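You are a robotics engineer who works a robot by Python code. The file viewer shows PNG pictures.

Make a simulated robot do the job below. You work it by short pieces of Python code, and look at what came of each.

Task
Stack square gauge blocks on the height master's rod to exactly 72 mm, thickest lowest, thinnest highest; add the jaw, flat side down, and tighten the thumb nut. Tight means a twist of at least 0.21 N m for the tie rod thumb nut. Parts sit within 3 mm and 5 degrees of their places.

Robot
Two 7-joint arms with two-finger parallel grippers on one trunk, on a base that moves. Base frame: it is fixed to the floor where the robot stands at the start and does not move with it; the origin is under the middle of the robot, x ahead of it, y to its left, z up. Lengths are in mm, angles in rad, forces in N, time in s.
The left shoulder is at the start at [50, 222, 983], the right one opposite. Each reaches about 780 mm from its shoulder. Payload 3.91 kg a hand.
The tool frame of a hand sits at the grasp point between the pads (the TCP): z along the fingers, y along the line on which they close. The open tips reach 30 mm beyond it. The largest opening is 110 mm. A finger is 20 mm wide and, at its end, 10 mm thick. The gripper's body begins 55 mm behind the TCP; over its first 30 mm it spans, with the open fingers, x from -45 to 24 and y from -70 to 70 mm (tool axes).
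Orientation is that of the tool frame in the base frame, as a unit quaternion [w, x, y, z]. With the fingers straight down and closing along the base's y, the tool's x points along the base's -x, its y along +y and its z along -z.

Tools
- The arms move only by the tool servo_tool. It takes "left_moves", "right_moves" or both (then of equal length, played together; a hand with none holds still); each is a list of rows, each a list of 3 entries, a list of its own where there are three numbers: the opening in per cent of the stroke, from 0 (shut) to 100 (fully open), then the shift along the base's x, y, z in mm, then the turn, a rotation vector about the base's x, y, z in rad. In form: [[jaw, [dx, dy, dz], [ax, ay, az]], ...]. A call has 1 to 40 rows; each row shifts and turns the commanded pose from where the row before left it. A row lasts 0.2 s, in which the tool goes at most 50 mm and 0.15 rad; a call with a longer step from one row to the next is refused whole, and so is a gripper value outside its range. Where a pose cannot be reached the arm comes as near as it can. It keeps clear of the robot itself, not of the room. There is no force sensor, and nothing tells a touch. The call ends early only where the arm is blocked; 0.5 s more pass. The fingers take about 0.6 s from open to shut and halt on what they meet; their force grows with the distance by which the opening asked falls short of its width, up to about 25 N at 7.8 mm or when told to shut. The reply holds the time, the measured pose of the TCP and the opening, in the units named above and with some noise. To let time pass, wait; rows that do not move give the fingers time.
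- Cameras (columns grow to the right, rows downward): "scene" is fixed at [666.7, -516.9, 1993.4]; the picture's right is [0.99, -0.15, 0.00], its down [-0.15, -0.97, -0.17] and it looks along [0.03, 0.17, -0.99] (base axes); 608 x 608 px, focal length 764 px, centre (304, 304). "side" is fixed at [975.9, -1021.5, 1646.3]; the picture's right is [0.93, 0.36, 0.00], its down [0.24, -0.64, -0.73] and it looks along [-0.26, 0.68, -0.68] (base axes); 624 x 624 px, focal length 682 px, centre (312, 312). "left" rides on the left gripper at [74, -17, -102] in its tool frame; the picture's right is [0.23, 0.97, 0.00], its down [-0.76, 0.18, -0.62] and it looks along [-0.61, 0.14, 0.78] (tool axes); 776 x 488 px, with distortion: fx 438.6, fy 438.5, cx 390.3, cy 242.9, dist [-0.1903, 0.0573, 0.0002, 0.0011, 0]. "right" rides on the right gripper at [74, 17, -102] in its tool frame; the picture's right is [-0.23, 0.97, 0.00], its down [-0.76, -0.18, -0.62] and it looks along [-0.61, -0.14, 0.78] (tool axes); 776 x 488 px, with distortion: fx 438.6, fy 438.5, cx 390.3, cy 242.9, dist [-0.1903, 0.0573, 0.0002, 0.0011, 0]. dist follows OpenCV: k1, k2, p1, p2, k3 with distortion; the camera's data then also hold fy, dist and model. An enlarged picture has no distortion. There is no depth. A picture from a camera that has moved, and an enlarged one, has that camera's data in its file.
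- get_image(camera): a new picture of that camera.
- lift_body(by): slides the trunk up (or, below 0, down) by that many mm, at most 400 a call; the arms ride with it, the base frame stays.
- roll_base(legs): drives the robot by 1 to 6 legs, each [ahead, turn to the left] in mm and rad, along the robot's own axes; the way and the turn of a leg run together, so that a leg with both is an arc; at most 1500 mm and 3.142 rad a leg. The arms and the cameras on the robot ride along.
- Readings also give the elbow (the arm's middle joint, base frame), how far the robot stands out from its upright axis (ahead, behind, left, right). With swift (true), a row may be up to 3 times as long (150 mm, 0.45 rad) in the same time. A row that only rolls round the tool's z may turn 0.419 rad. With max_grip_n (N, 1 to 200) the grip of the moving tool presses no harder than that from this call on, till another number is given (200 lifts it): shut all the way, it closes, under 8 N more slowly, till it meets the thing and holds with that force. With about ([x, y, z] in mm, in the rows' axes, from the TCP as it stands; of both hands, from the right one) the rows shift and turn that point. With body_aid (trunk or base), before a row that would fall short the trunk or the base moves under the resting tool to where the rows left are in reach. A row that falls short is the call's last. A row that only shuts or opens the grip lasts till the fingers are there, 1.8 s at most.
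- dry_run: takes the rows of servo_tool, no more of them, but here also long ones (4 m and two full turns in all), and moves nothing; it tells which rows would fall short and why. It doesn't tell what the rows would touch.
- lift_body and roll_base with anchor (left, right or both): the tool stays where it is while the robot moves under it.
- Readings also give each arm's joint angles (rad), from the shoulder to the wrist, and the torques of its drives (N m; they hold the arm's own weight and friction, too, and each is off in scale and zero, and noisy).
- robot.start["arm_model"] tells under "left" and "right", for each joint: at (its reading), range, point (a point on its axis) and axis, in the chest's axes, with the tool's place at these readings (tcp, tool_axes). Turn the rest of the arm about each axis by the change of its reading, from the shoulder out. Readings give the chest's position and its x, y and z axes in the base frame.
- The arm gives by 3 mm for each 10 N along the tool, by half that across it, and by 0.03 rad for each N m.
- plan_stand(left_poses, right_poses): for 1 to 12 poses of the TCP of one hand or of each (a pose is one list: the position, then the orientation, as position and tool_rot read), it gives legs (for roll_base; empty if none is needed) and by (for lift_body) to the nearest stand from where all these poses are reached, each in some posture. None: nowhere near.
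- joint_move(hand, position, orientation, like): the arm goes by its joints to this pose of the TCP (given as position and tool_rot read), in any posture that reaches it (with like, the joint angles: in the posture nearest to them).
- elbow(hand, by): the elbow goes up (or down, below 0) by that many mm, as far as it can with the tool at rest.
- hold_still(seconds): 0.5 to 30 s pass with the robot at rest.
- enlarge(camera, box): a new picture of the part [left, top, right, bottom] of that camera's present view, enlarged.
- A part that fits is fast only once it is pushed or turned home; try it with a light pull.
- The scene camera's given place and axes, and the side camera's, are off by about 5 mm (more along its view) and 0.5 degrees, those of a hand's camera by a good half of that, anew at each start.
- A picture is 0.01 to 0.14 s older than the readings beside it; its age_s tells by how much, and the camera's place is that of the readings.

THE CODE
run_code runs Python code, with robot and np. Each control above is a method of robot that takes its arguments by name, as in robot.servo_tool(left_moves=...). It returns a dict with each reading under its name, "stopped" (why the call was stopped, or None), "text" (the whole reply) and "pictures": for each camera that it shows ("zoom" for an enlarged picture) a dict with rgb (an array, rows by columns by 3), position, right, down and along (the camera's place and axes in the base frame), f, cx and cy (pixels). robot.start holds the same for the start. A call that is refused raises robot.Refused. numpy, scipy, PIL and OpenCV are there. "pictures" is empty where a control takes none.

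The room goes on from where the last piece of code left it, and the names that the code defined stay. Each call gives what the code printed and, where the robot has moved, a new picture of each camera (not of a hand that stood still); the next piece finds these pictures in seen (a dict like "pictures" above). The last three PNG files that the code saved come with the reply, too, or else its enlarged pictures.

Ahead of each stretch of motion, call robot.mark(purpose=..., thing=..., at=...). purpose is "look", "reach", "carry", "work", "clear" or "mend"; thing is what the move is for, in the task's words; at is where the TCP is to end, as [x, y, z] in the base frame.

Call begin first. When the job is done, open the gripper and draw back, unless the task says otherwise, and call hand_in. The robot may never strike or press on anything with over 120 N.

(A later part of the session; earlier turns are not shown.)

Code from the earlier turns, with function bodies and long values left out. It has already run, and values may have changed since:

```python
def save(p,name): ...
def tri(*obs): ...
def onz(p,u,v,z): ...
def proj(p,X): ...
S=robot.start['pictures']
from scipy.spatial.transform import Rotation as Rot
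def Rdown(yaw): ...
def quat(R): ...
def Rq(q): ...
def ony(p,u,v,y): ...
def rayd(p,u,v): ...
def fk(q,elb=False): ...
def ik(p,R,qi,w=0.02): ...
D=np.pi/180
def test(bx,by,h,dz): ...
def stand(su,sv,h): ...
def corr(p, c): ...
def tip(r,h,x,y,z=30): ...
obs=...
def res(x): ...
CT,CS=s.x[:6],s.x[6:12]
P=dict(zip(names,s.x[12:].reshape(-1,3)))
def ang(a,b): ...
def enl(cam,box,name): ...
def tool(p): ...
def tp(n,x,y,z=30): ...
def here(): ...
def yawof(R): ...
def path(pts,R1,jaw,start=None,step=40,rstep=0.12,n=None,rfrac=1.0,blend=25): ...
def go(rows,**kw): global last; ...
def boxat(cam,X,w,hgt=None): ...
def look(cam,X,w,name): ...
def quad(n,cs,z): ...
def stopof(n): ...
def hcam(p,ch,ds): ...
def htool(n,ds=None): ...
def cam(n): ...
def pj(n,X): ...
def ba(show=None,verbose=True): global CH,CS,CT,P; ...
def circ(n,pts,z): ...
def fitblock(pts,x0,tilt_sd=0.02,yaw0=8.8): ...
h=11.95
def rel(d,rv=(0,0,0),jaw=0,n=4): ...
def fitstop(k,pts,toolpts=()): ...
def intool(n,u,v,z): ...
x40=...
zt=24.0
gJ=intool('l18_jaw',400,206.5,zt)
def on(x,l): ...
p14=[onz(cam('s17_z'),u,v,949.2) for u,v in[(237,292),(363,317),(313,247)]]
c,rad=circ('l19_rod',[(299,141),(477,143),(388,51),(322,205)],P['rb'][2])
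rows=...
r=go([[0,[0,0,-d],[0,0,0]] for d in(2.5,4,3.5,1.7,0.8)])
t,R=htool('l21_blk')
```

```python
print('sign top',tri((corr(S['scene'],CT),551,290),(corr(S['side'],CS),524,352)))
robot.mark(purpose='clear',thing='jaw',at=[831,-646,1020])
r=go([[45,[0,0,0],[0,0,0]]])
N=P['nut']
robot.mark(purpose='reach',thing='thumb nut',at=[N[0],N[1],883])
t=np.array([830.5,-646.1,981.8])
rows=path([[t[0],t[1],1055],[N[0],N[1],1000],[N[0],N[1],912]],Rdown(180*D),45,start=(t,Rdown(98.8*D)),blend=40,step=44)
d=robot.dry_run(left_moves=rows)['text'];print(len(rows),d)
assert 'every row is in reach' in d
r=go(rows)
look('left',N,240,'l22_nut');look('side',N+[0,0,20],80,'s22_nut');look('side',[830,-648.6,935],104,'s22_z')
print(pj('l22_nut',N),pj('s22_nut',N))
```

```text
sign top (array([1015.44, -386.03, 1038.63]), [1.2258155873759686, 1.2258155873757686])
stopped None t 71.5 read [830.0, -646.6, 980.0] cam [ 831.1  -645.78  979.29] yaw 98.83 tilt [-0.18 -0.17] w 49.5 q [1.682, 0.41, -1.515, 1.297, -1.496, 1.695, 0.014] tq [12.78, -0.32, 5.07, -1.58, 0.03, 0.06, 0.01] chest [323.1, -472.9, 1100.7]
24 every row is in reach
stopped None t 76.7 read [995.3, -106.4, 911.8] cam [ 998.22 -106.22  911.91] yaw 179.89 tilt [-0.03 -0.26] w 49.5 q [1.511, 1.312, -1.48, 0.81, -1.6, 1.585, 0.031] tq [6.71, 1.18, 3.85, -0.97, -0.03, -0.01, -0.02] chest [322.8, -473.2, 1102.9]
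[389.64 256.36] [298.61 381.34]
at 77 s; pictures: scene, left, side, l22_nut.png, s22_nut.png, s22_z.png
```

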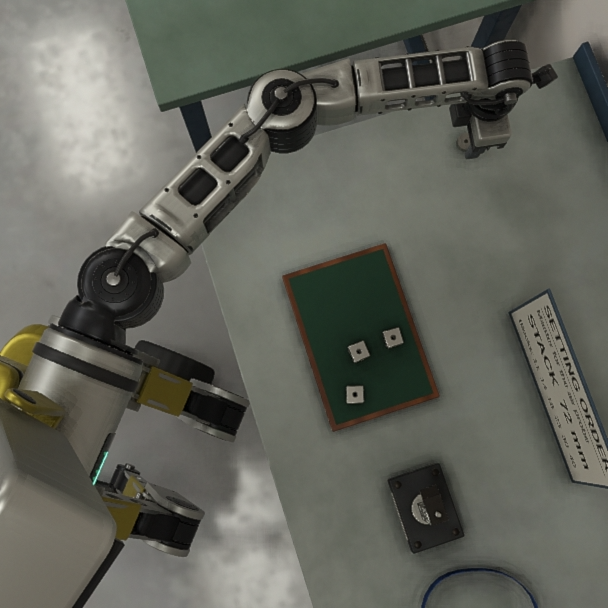

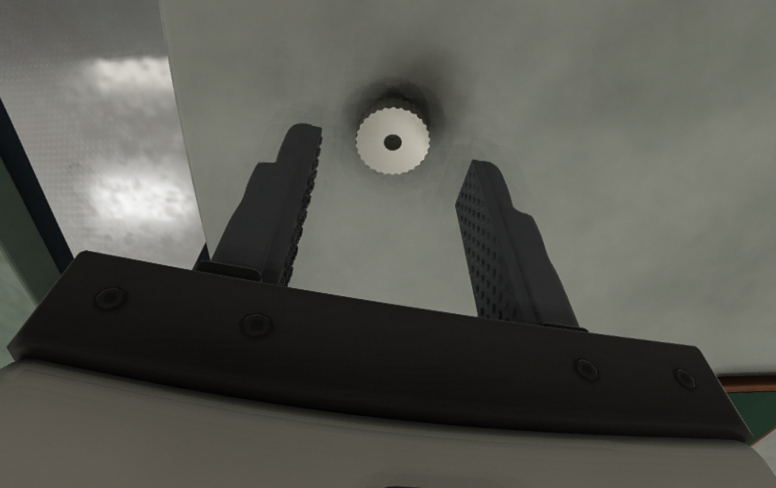

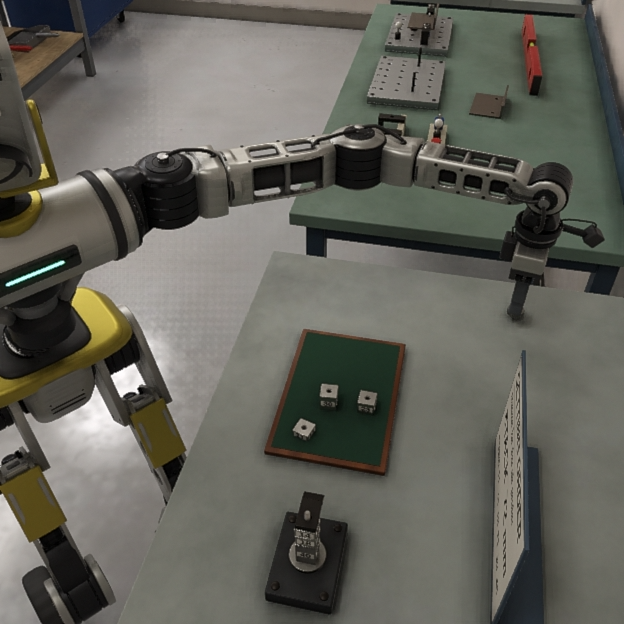

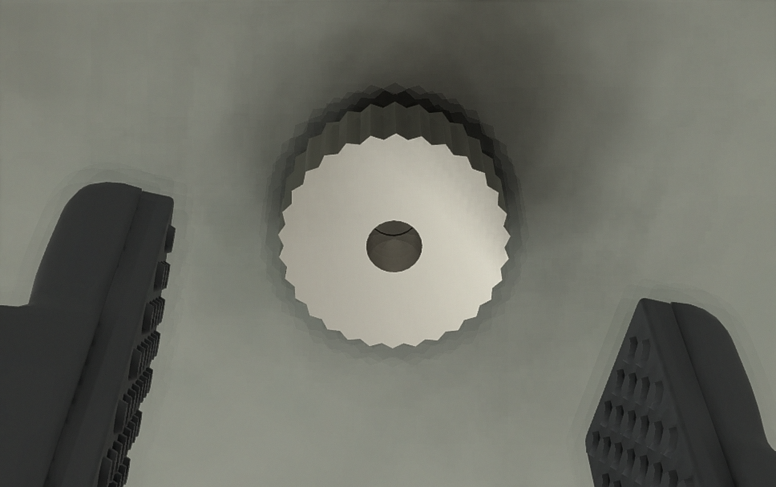

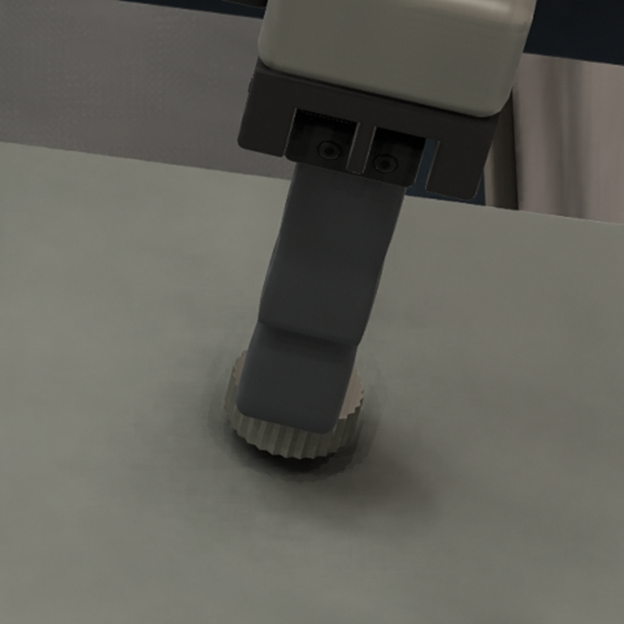

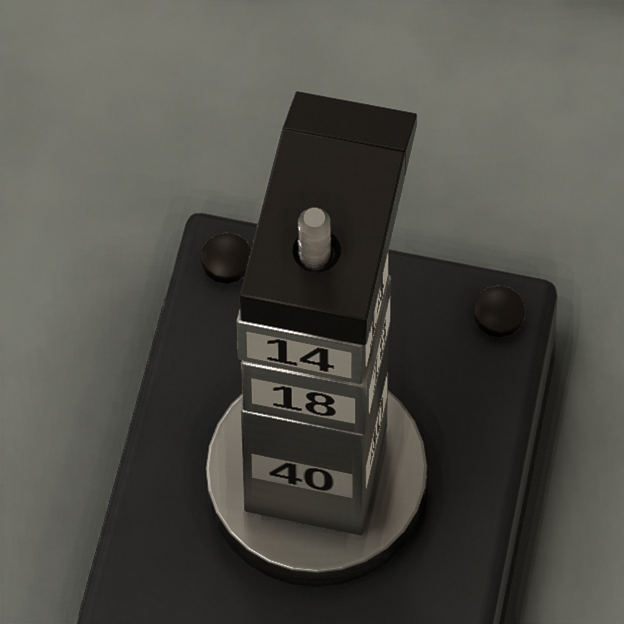

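```python
obs['nut']=[('t_nut',306,308,1.5),('s_nut',295,262,2),('l22_nut',394,246,1)]
look('scene',N+[0,0,25],60,'t22_nut')
t,R=htool('l22_nut')
print([(x,y,pj('t22_nut',t+R@[x,y,30])) for y in(-25.4,25.4) for x in(-9.7,9.7)],pj('t22_nut',N))
print([(x,y,pj('s22_nut',t+R@[x,y,30])) for y in(25.4,34.7) for x in(-9.7,9.7)])
ba(show=['nut','jawb'])
N=P['nut']
print(circ('l22_nut',[(277,250),(511,237),(396,133),(393,349)],N[2]))
for dz in(8,9,10,11):
    e=onz(cam('l22_nut'),396,133,N[2]);print(dz,pj('l22_nut',e-[0,0,dz]))
t,R=htool('l22_nut');print(t,yawof(R),R[:2,2]/D)
```

```text
[(-9.7, -25.4, array([209.05, 178.98])), (9.7, -25.4, array([332.35, 160.48])), (-9.7, 25.4, array([272.78, 487.95])), (9.7, 25.4, array([396.95, 469.17]))] [275.15 368.14]
[(-9.7, 25.4, array([252.86, 383.23])), (9.7, 25.4, array([345.94, 405.6 ])), (-9.7, 34.7, array([245.82, 411.06])), (9.7, 34.7, array([339.4 , 433.69]))]
cost 26.3 CH [-0.79  1.52  1.43] [-0.13  0.09  0.05] CS [3.1  1.61 0.23] [ 0.29 -0.07  0.04]
stop 0 [ 0.03 -0.28 -0.62] [ 0.11 -0.02 -0.04] sd [0.62 0.63 0.6 ] [0.12 0.13 0.1 ]
stop 1 [ 0.77 -0.53  0.99] [-0.   -0.1  -0.09] sd [0.43 0.44 0.52] [0.15 0.18 0.12]
stop 2 [-0.69 -0.34  0.28] [ 0.01 -0.01 -0.11] sd [0.54 0.46 0.63] [0.18 0.22 0.16]
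stop 3 [-0.12  0.12  0.32] [ 0.12 -0.01 -0.02] sd [0.58 0.51 0.63] [0.12 0.15 0.1 ]
stop 17 [-0.25  0.62 -0.64] [0.06 0.04 0.01] sd [0.47 0.56 0.63] [0.22 0.21 0.22]
stop 22 [-0.63  0.29  0.26] [0.02 0.03 0.  ] sd [0.68 0.64 0.86] [0.23 0.23 0.23]
nut [ 998.31 -106.23  863.36] [0.58 0.6  0.84]
jawb [ 714.73 -137.18  849.14] [0.47 0.64 0.84]
[('t_rf', 'known', [0.8, 10.3]), ('l17_jaw', 'tool', [-0.5, -5.6]), ('s_legs', 'k1', [4.5, -0.4])]
(array([ 998.21, -106.24,  863.36]), np.float64(14.218090434715194))
8 [395.24 107.55]
9 [395.15 104.51]
10 [395.06 101.49]
11 [394.97  98.51]
[ 997.59 -105.94  912.17] 179.88861998115206 [-0.06 -0.24]
at 77 s; pictures: t22_nut.png
```

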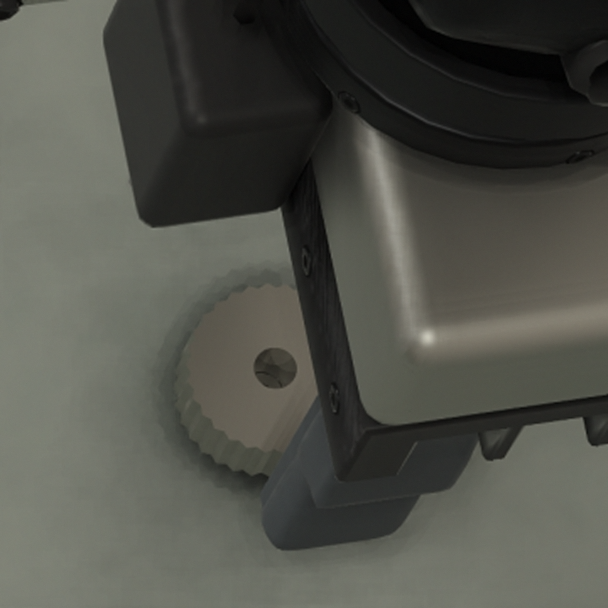

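```python
robot.mark(purpose='reach',thing='thumb nut',at=[N[0],N[1],882.5])
rows=path([[N[0],N[1],895],[N[0],N[1],882.3]],Rdown(180*D),45,start=(t,Rdown(yawof(R)*D)),n=5,rfrac=0.7)
rows+=[[45,[0,0,0],[0,0,0]],[0,[0,0,0],[0,0,0]]]
r=go(rows)
look('left',N,240,'l23_nut');look('side',N+[0,0,10],60,'s23_nut');look('scene',N+[0,0,15],50,'t23_nut')
print(pj('l23_nut',N),pj('s23_nut',N),pj('t23_nut',N))
```

```text
stopped None t 79.0 read [995.8, -106.6, 882.1] cam [ 997.23 -106.07  882.47] yaw 179.74 tilt [-0.05 -0.34] w 26.9 q [1.461, 1.307, -1.548, 0.803, -1.529, 1.491, 0.026] tq [6.87, 1.65, 3.41, -1.09, 0.0, 0.06, 0.03] chest [323.1, -473.2, 1105.6]
[389.33 251.26] [304.62 363.1 ] [281.75 356.6 ]
at 79 s; pictures: scene, left, side, l23_nut.png, s23_nut.png, t23_nut.png
```

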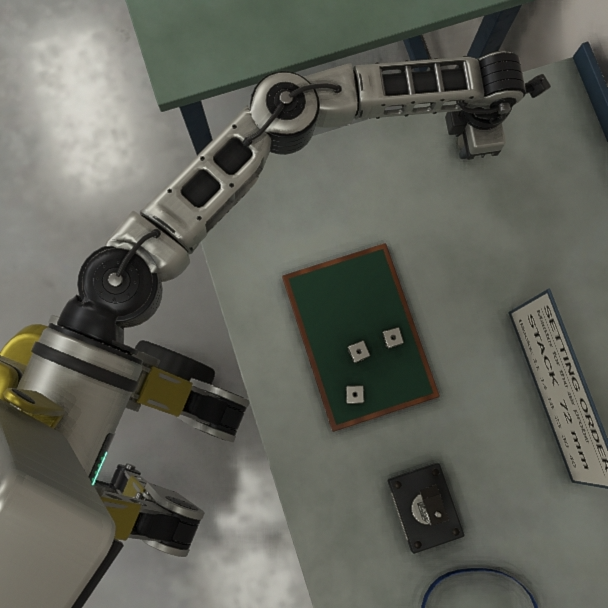

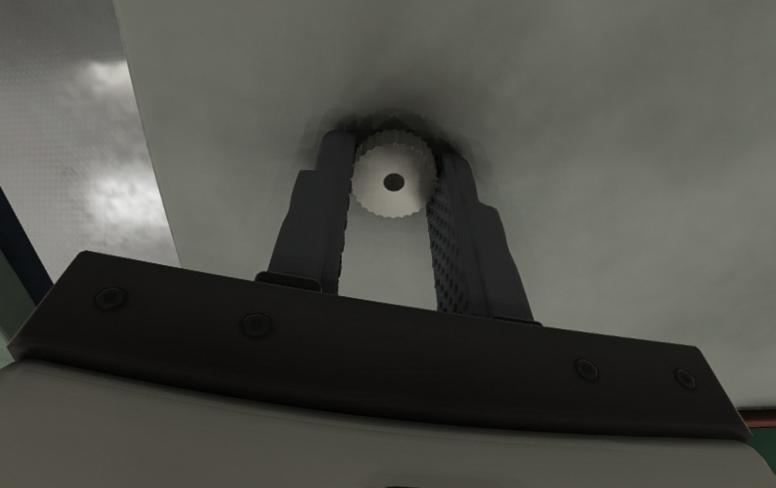

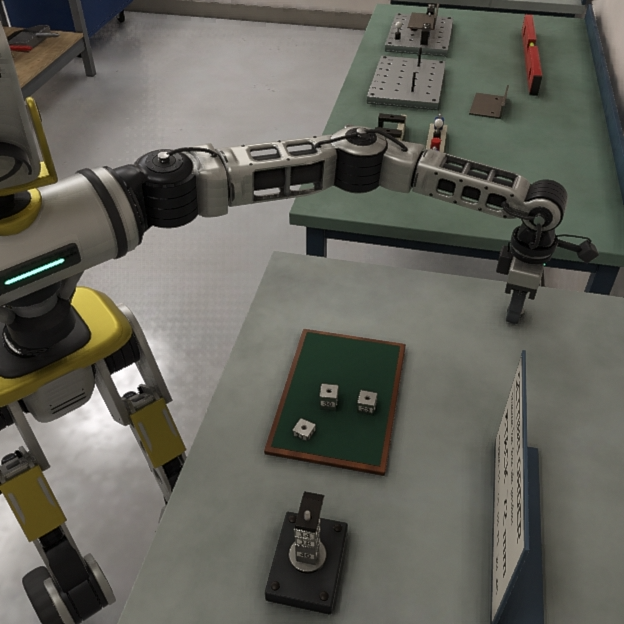

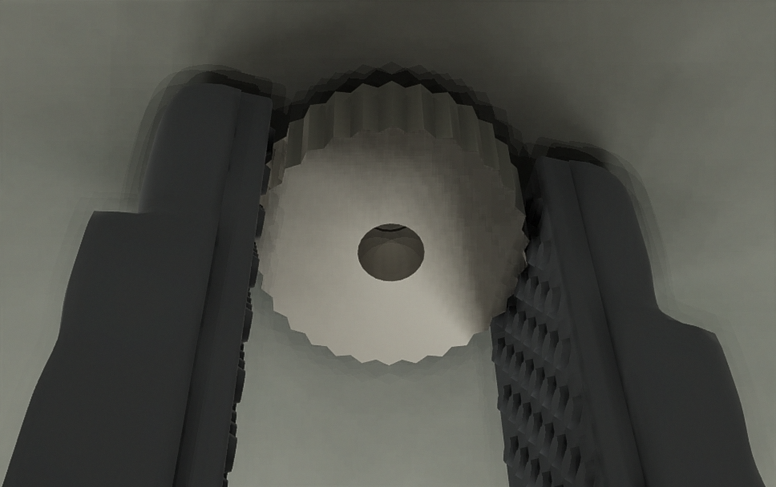

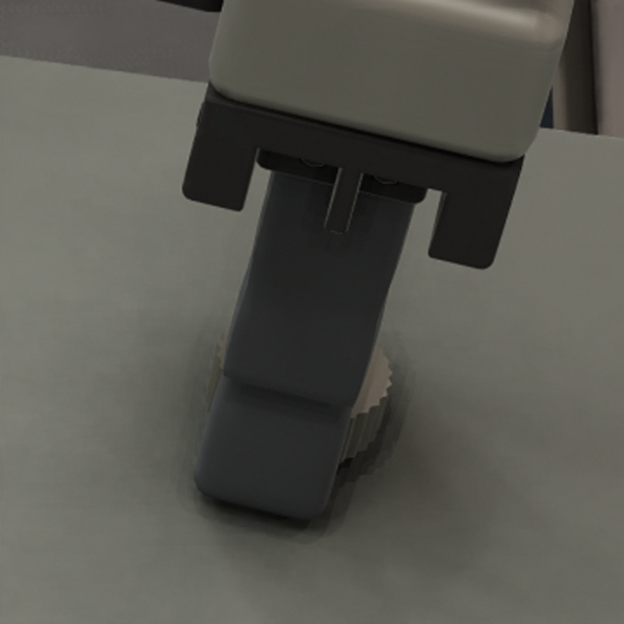

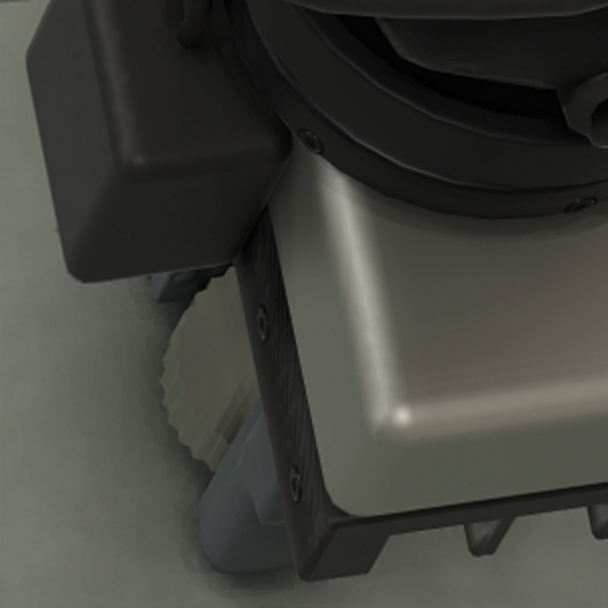

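```python
for z in(17,19,21):print(intool('l23_nut',391,252,z))
gN=intool('l23_nut',391,252,19.1)
t=np.array([997.2,-106.1,882.4])
tgt=P['rt']-Rdown(260*D)@[gN[0],gN[1],0]
robot.mark(purpose='carry',thing='thumb nut',at=[tgt[0],tgt[1],1003])
rows=path([[t[0],t[1],950],[860,-330,1040],[tgt[0],tgt[1],1045],[tgt[0],tgt[1],1013.5]],Rdown(260*D),0,start=(t,Rdown(179.8*D)),blend=90,step=44)
d=robot.dry_run(left_moves=rows)['text'];print(len(rows),d)
assert 'every row is in reach' in d
r=go(rows)
look('left',[830,-648.6,945],330,'l24_rod');look('side',[830,-648.6,975],70,'s24_z');look('left',[830,-648.6,990],220,'l24_nut')
print([(k,pj('l24_rod',P[k])) for k in('rt','rb','b1','b2','b3','b4')],pj('s24_z',P['rt']))
```

```text
[ 2.27 -0.08 17.  ]
[ 1.11  0.21 19.  ]
[-0.04  0.5  21.  ]
23 every row is in reach
stopped None t 84.1 read [830.1, -650.2, 1013.5] cam [ 832.36 -650.   1013.71] yaw -99.54 tilt [0.1  0.22] w 26.9 q [1.787, 0.379, -1.587, 1.241, -1.403, 1.698, 2.812] tq [12.75, 0.53, 4.55, -2.04, -0.05, -0.05, 0.09] chest [324.2, -472.5, 1104.0]
[('rt', array([392.41, 326.37])), ('rb', array([393.27, 153.13])), ('b1', array([243.87, -42.22])), ('b2', array([503.98, -70.41])), ('b3', array([511.81, 301.51])), ('b4', array([305.27, 319.78]))] [315.08 340.99]
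at 84 s; pictures: scene, left, side, l24_rod.png, s24_z.png, l24_nut.png
```

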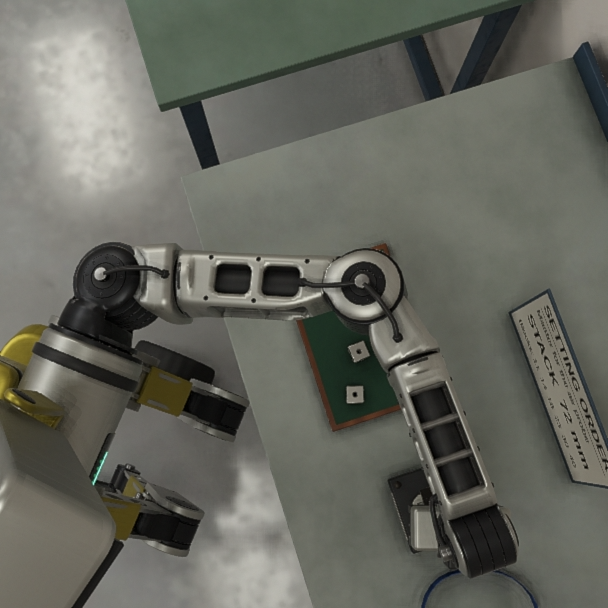

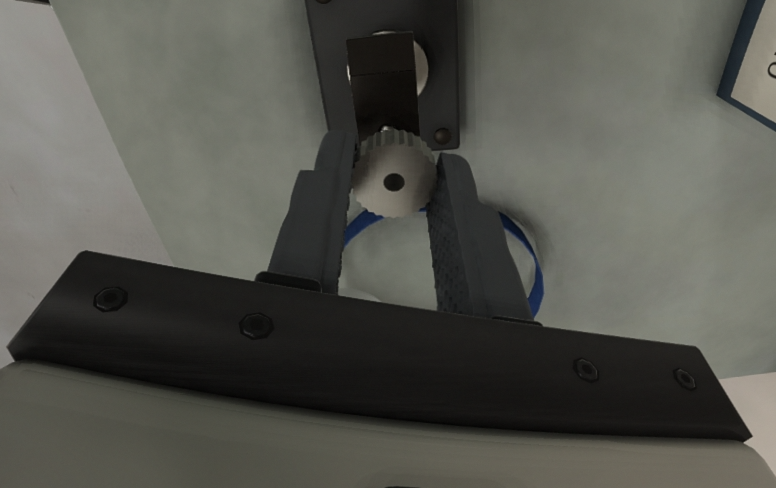

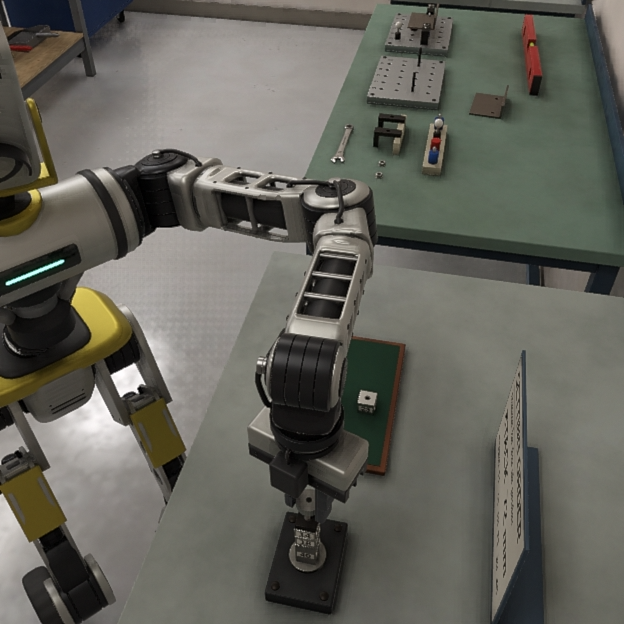

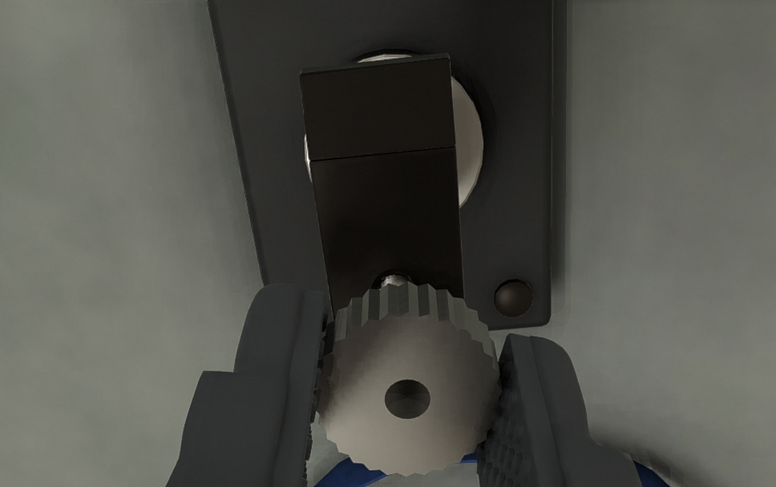

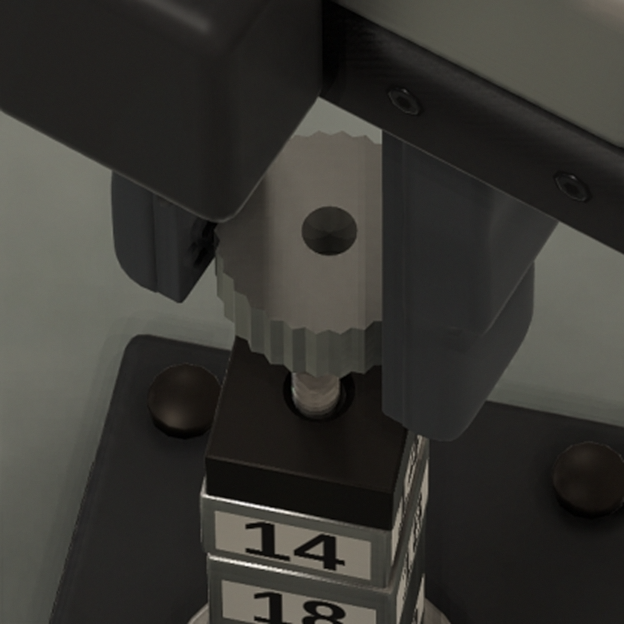

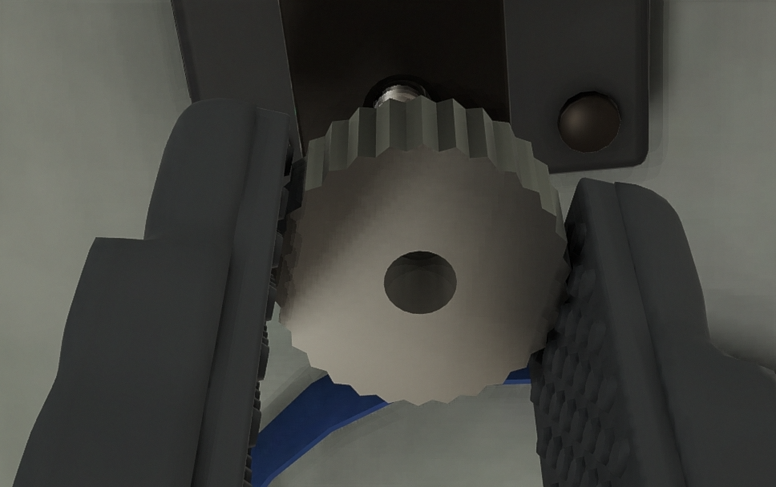

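```python
cr=[onz(cam('s22_z'),u,v,958.5) for u,v in[(283,128),(405,151),(241,296),(367,320)]];print(cr,ang(cr[2],cr[0]),ang(cr[3],cr[1]),ang(cr[2],cr[3]))
c,rad=circ('l24_rod',[(304,146),(484,146),(388,49),(461,207)],P['rb'][2]);print(c-P['rb'],rad)
t,R=fitstop(24,[('l24_rod','rb',*pj('l24_rod',c),1.5),('l24_rod','b3',513.5,298,2),('l24_rod',cr[0],310,161,2),('l24_rod',cr[1],455,146,2)],
 [('s24_z','l24_nut',gN,329.5,230.5,2)])
x,e=tri((cam('s24_z'),329.5,230.5),(cam('l24_nut'),420.5,282));print(x-P['rt'],e,'in tool',R.T@(x-t))
print('rod tip in the last side picture',pj('s22_z',P['rt']))
```

```text
[array([ 815.42, -626.75,  958.5 ]), array([ 838.88, -623.12,  958.5 ]), array([ 821.1 , -662.26,  958.5 ]), array([ 844.52, -658.51,  958.5 ])] (np.float64(99.07692668443553), np.float64(35.965160886725045)) (np.float64(99.04229798503597), np.float64(35.84450599233116)) (np.float64(9.089419508436741), np.float64(23.71697975621901))
[0.17 1.1  0.  ] 22.247805968342906
stop 24 [-0.4   0.29  1.37] [-0.26 -0.03 -0.03] sd [0.22 0.22 0.37] [0.16 0.14 0.2 ] res [ 0.3  1.  -0.4 -0.1  0.2 -0.3 -0.2 -0.  -0.   0.6] 
 tool [ 831.97 -649.71 1015.09] yaw -99.57 tilt [ 0.12 -0.04]
[ 1.87  0.48 25.46] [0.0234395029059607, 0.023439502906052095] in tool [ 1.14  0.2  18.97]
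rod tip in the last side picture [314.05 217.5 ]
at 84 s; pictures: none, as the robot has not moved
```

```python
r=go(rel([-1.8,-0.45,-9.3],[0,0,0],0,3))
look('side',[830,-648.6,975],70,'s25_z');look('left',[830,-648.6,945],330,'l25_rod')
print(pj('s25_z',P['rt']+[0,0,16.2]))
```

```text
stopped None t 85.1 read [828.3, -650.4, 1005.2] cam [ 829.71 -650.41 1003.75] yaw -99.54 tilt [0.13 0.27] w 26.9 q [1.773, 0.384, -1.592, 1.262, -1.412, 1.682, 2.826] tq [12.46, 0.46, 5.03, -2.08, -0.01, 0.03, -0.06] chest [324.2, -472.5, 1104.0]
[314.29 270.3 ]
at 85 s; pictures: scene, left, side, s25_z.png, l25_rod.png
```

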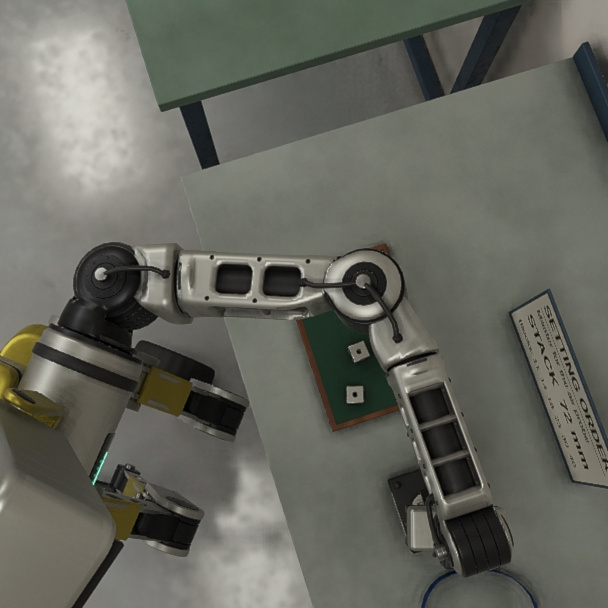

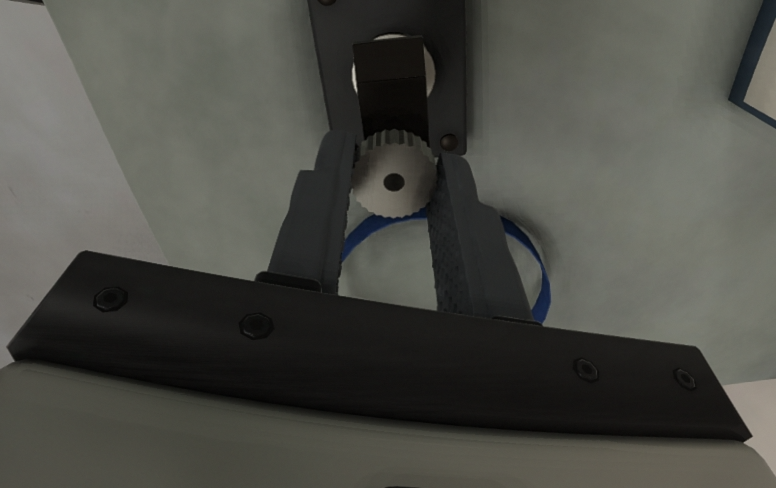

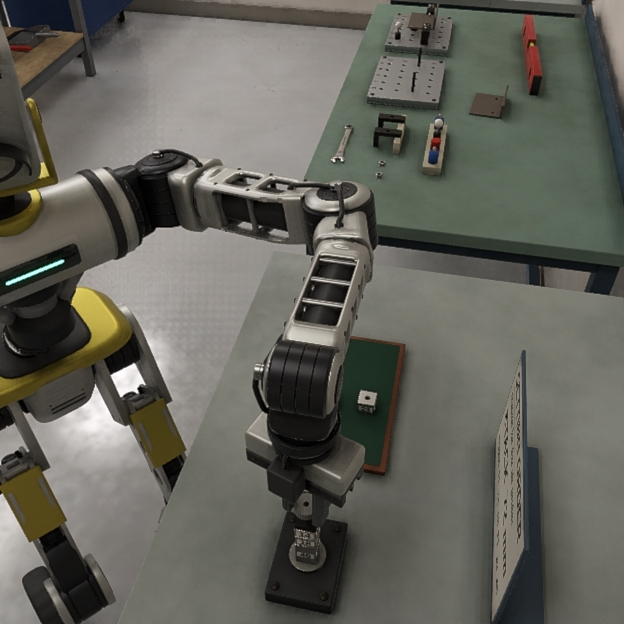

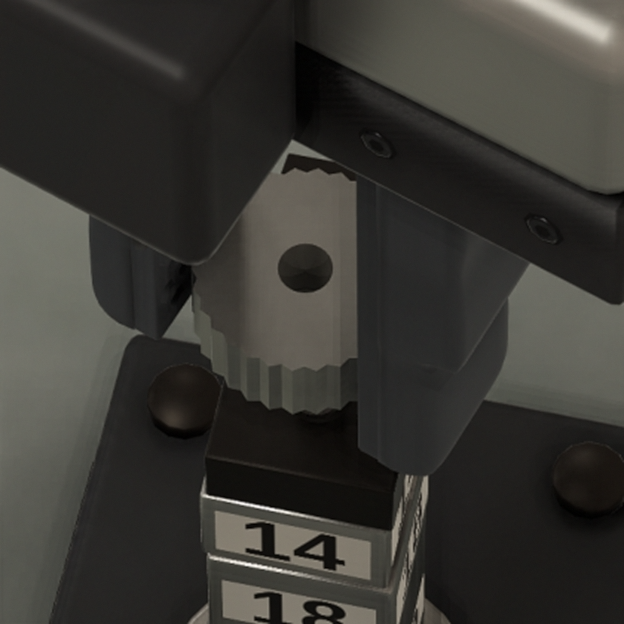

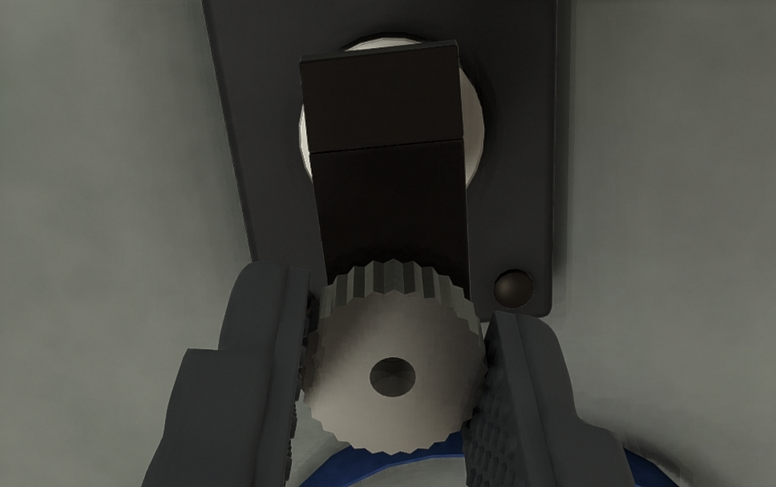

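```python
gN=np.array([1.14,0.2,18.97])
c,rad=circ('l25_rod',[(299,130),(485,128),(388,37),(467,187)],P['rb'][2]);print(c-P['rb'],rad)
t,R=fitstop(25,[('l25_rod','rb',*pj('l25_rod',c),1.5),('l25_rod','b3',514,288,2),('l25_rod',cr[0],309,153,2),('l25_rod',cr[1],463,138,2)],
 [('s25_z','l25_rod',gN,305.5,268,2)])
x,e=tri((cam('s25_z'),305.5,268),(cam('l25_rod'),392.7,377));print(x-P['rt'],e,'in tool',R.T@(x-t))
```

```text
[0.52 0.98 0.  ] 21.926768405374755
stop 25 [-0.69  0.    1.92] [-0.18 -0.01 -0.07] sd [0.21 0.2  0.35] [0.15 0.15 0.2 ] res [ 0.2 -0.  -0.4  0.8  0.4  0.2 -0.3  0.1  0.1  0.7] 
 tool [ 829.03 -650.41 1005.67] yaw -99.61 tilt [0.14 0.09]
[-1.09 -0.1  16.23] [0.020042582463857983, 0.020042582463944855] in tool [ 1.22  0.16 18.79]
at 85 s; pictures: none, as the robot has not moved
```

```python
r=go([[0,[0.75,0.05,-0.8],[0,0,0]],[0,[0,0,-1.2],[0,0,0]],[0,[0,0,-1.5],[0,0,0]],[0,[0,0,-1.5],[0,0,0]]])
look('side',[830,-648.6,975],70,'s26_z');look('left',[830,-648.6,945],330,'l26_rod')
print([(z,pj('s26_z',P['rt']+[0,0,z])) for z in(11,12,13,14)])
```

```text
stopped None t 86.4 read [828.9, -650.6, 999.3] cam [ 830.09 -649.53  998.43] yaw -99.55 tilt [0.07 0.21] w 26.9 q [1.765, 0.389, -1.597, 1.267, -1.417, 1.672, 2.824] tq [12.62, 0.55, 4.89, -1.86, 0.03, 0.1, 0.01] chest [324.2, -472.5, 1104.0]
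[(11, array([314.55, 293.22])), (12, array([314.5 , 288.83])), (13, array([314.45, 284.43])), (14, array([314.4 , 280.03]))]
at 86 s; pictures: scene, left, side, s26_z.png, l26_rod.png
```

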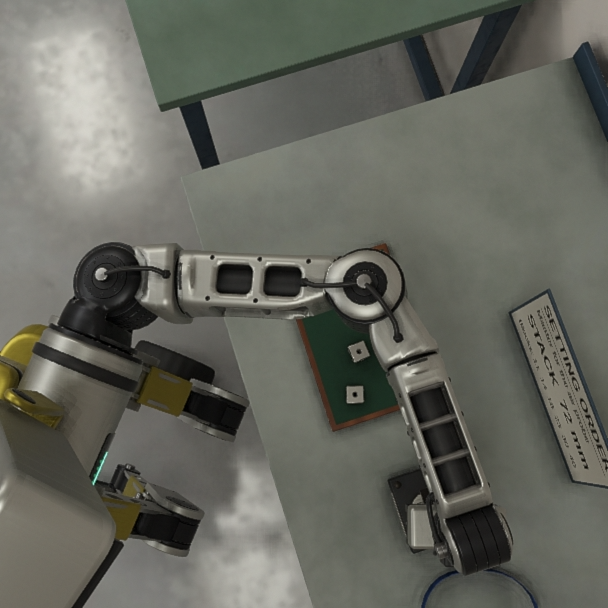

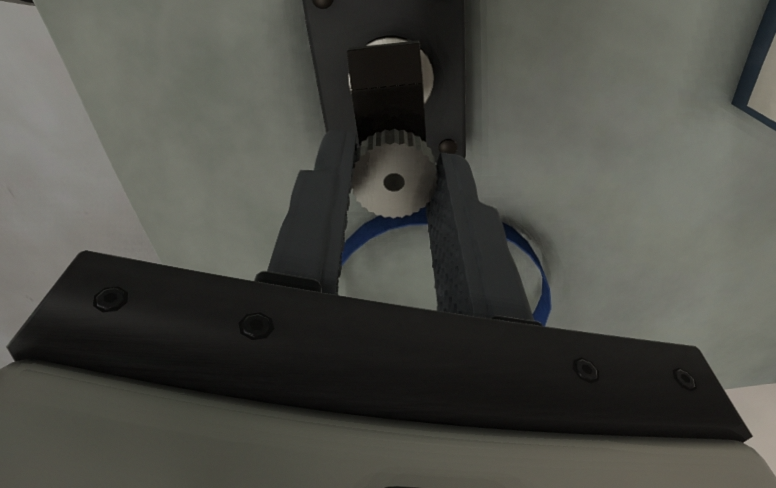

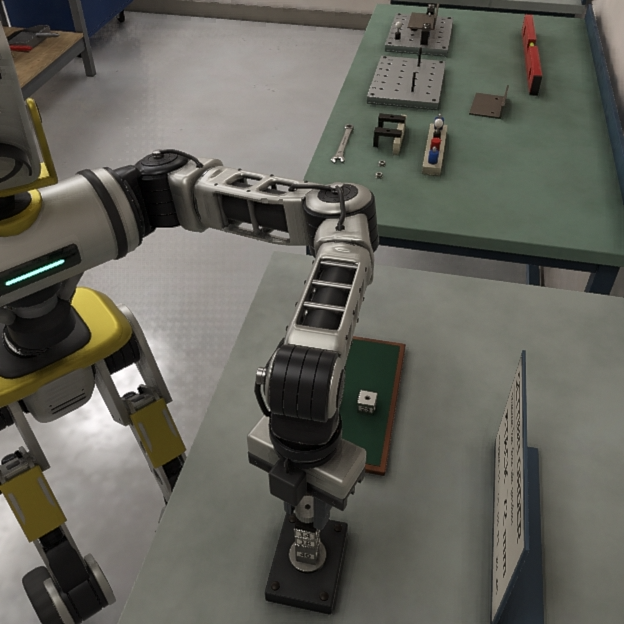

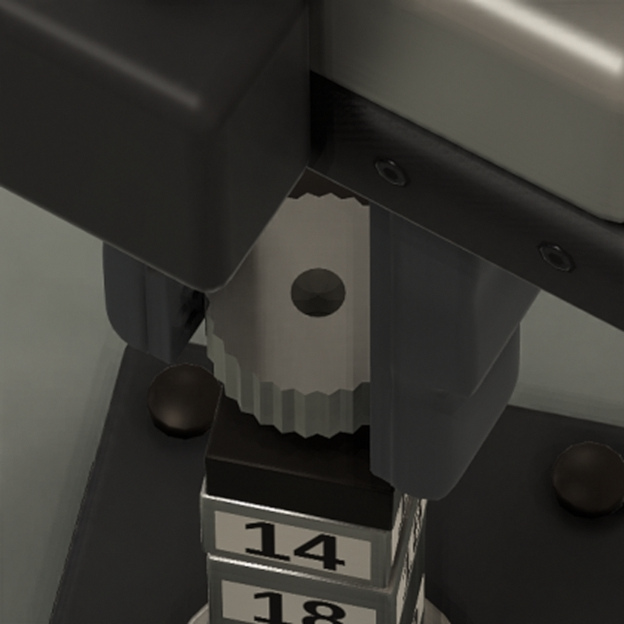

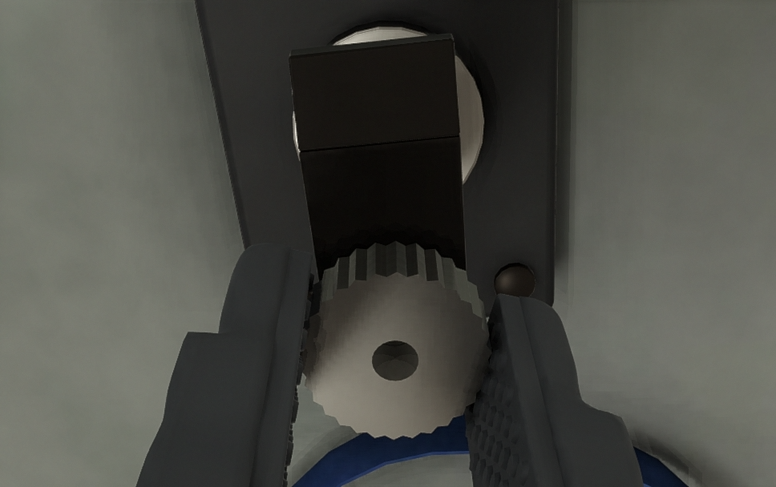

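```python
r=go([[0,[-0.15,0,-1.0],[0,0,0]],[0,[0,0,-1.0],[0,0,0]],[0,[0,0,-1.0],[0,0,0]]])
look('side',[830,-648.6,975],70,'s27_z');look('left',[830,-648.6,990],200,'l27_nut')
print([(z,pj('s27_z',P['rt']+[0,0,z])) for z in(8,9,10,11)])
```

```text
stopped None t 87.3 read [828.7, -650.3, 997.8] cam [ 829.72 -650.06  995.76] yaw -99.59 tilt [0.17 0.19] w 26.9 q [1.759, 0.389, -1.597, 1.269, -1.419, 1.667, 2.824] tq [12.73, 0.82, 4.57, -1.65, -0.12, 0.14, 0.01] chest [324.2, -472.6, 1104.0]
[(8, array([314.69, 306.34])), (9, array([314.64, 301.98])), (10, array([314.59, 297.6 ])), (11, array([314.55, 293.22]))]
at 87 s; pictures: scene, side, s27_z.png, l27_nut.png
```

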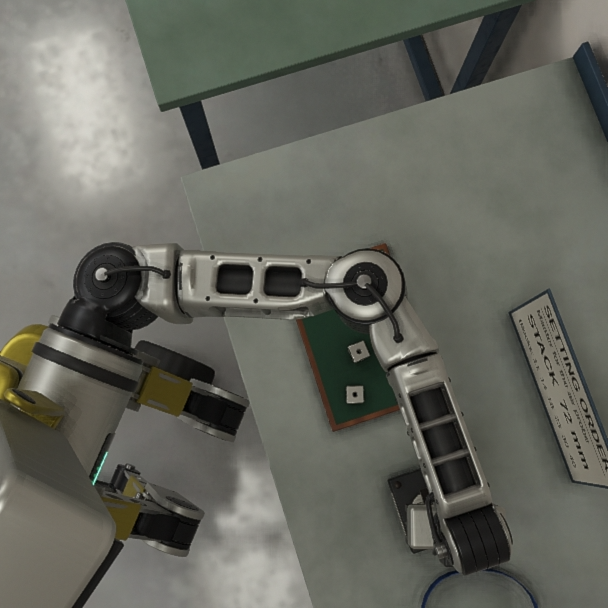

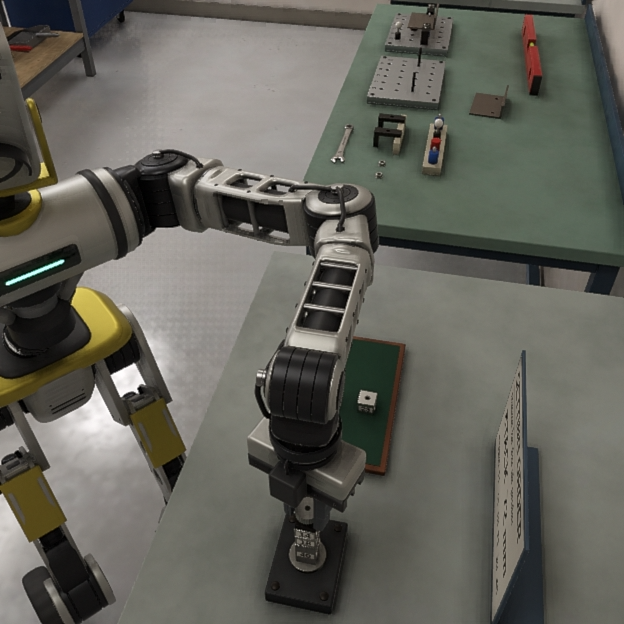

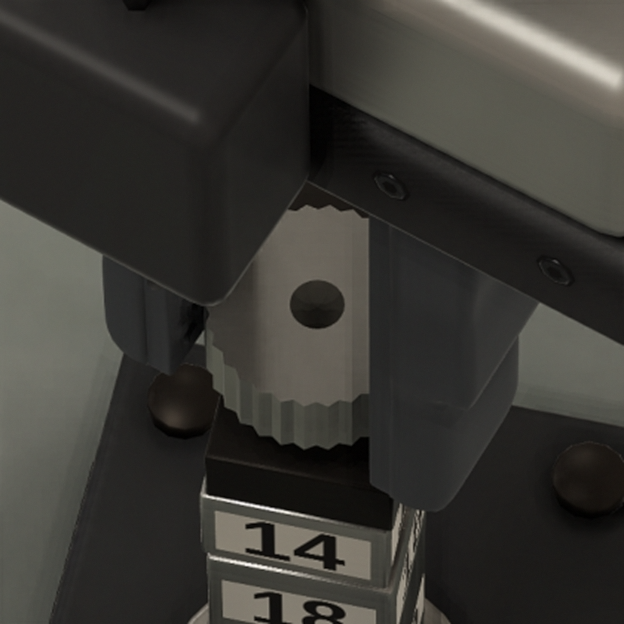

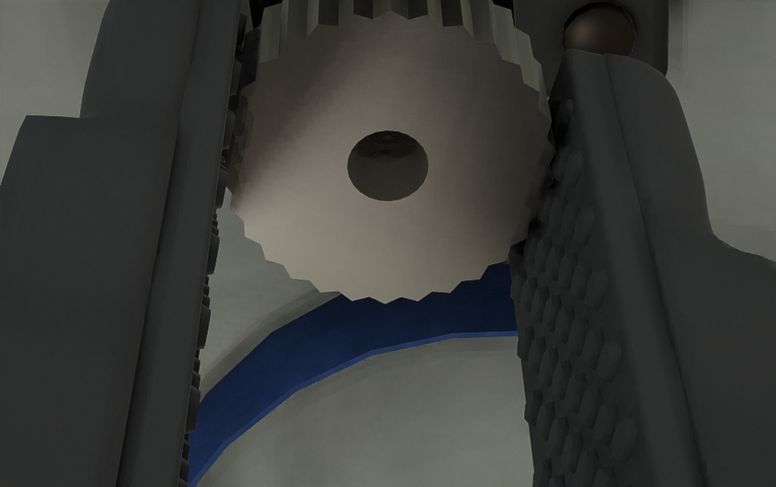

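```python
r=go([[0,[0,0,-0.9],[0,0,0]],[0,[0,0,-0.8],[0,0,0]],[0,[0,0,-0.8],[0,0,0]]])
look('side',[830,-648.6,975],70,'s28_z');look('left',np.array(r['left_position'])+[0,0,-19],200,'l28_nut')
print([(z,pj('s28_z',P['rt']+[0,0,z])) for z in(5,6,7,8)])
```

```text
stopped None t 88.1 read [829.8, -649.9, 995.2] cam [ 829.87 -649.61  995.84] yaw -99.54 tilt [0.27 0.22] w 26.9 q [1.758, 0.387, -1.599, 1.267, -1.422, 1.665, 2.826] tq [9.65, -0.27, 3.38, -1.34, -0.08, -0.1, 0.04] chest [323.9, -472.4, 1104.1]
[(5, array([314.84, 319.39])), (6, array([314.79, 315.05])), (7, array([314.74, 310.7 ])), (8, array([314.69, 306.34]))]
at 88 s; pictures: scene, side, s28_z.png, l28_nut.png
```

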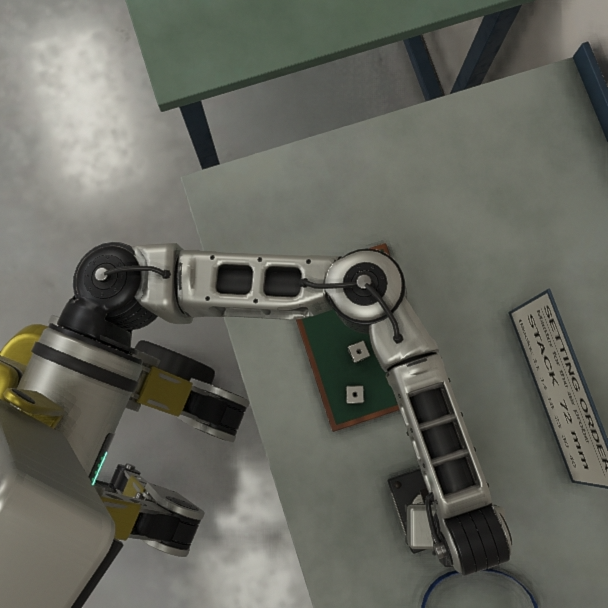

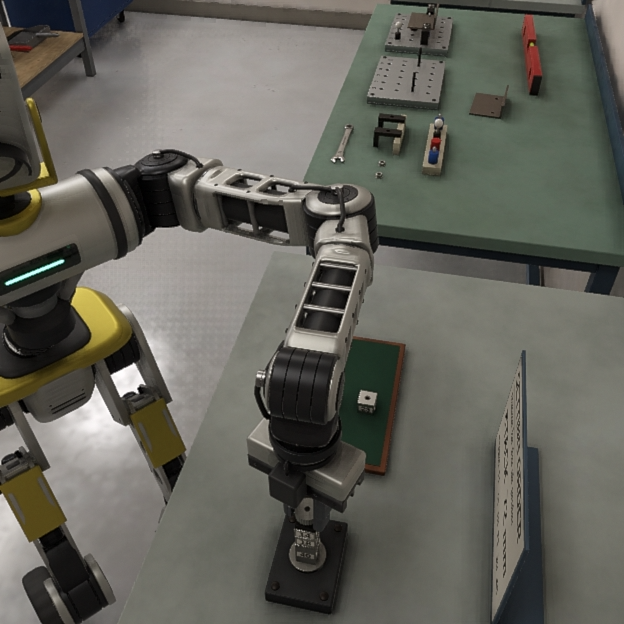

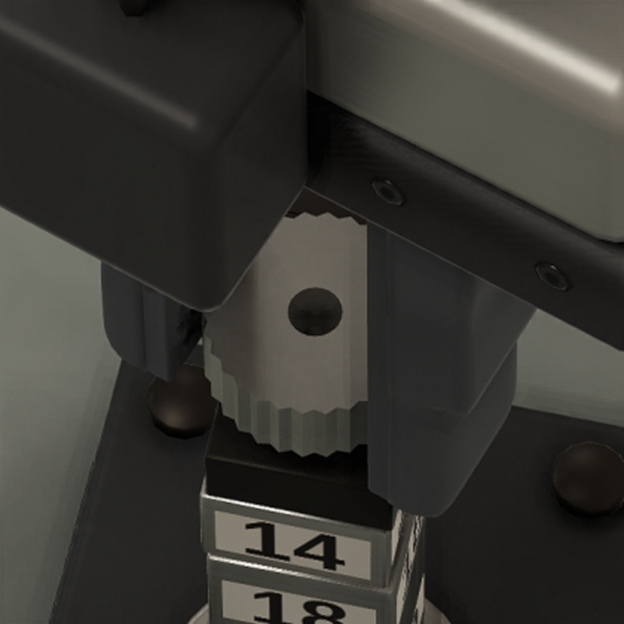

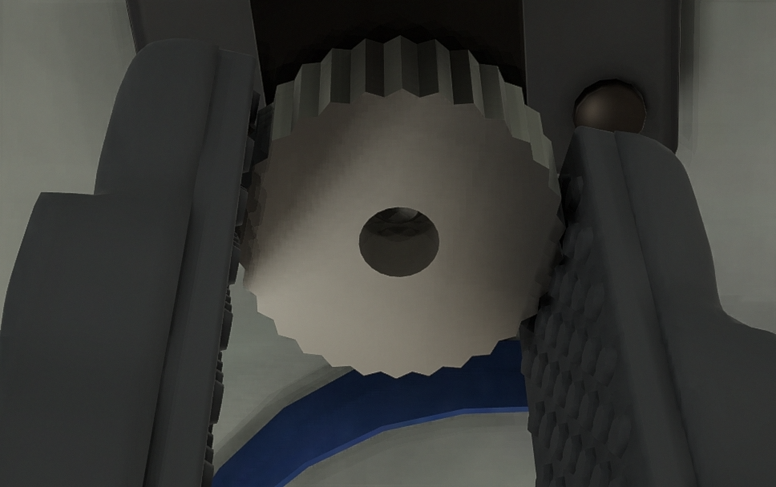

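```python
def turnrows(total,jaw,dz=0,vmax=0.41,ramp=(0.4,0.75)):
    n=int(np.ceil((abs(total)/vmax)-2*sum(ramp)));w=np.array(list(ramp)+[1]*max(n,0)+list(ramp)[::-1]);w=w/w.sum()
    return [[jaw,[0,0,float(dz*k)],[0,0,float(total*k)]] for k in w]
t,R=here();ab=R@[1.2,0.15,0];ab[2]=0;print(ab)
robot.mark(purpose='work',thing='thumb nut',at=[830.4,-648.9,995])
rows=turnrows(-5.7,0,0,ramp=(0.3,0.55,0.8))
print(len(rows),robot.dry_run(left_moves=rows)['text'])
try:
    r=go(rows,about=ab.tolist())
except robot.Refused as e: print('refused',e)
look('side',[830,-648.6,975],70,'s29_z');look('left',np.array(r['left_position'])+[0,0,-19],200,'l29_nut')
```

```text
[0.35 1.16 0.  ]
17 every row is in reach
stopped None t 91.9 read [828.4, -649.8, 995.2] cam [ 831.59 -650.12  994.72] yaw -66.53 tilt [0.01 0.18] w 26.9 q [1.663, 0.382, -1.443, 1.26, -1.539, 1.754, -2.878] tq [11.75, -1.22, 4.65, -1.0, -0.03, -0.45, -0.07] chest [324.0, -472.1, 1104.0]
at 92 s; pictures: scene, left, side, s29_z.png, l29_nut.png
```

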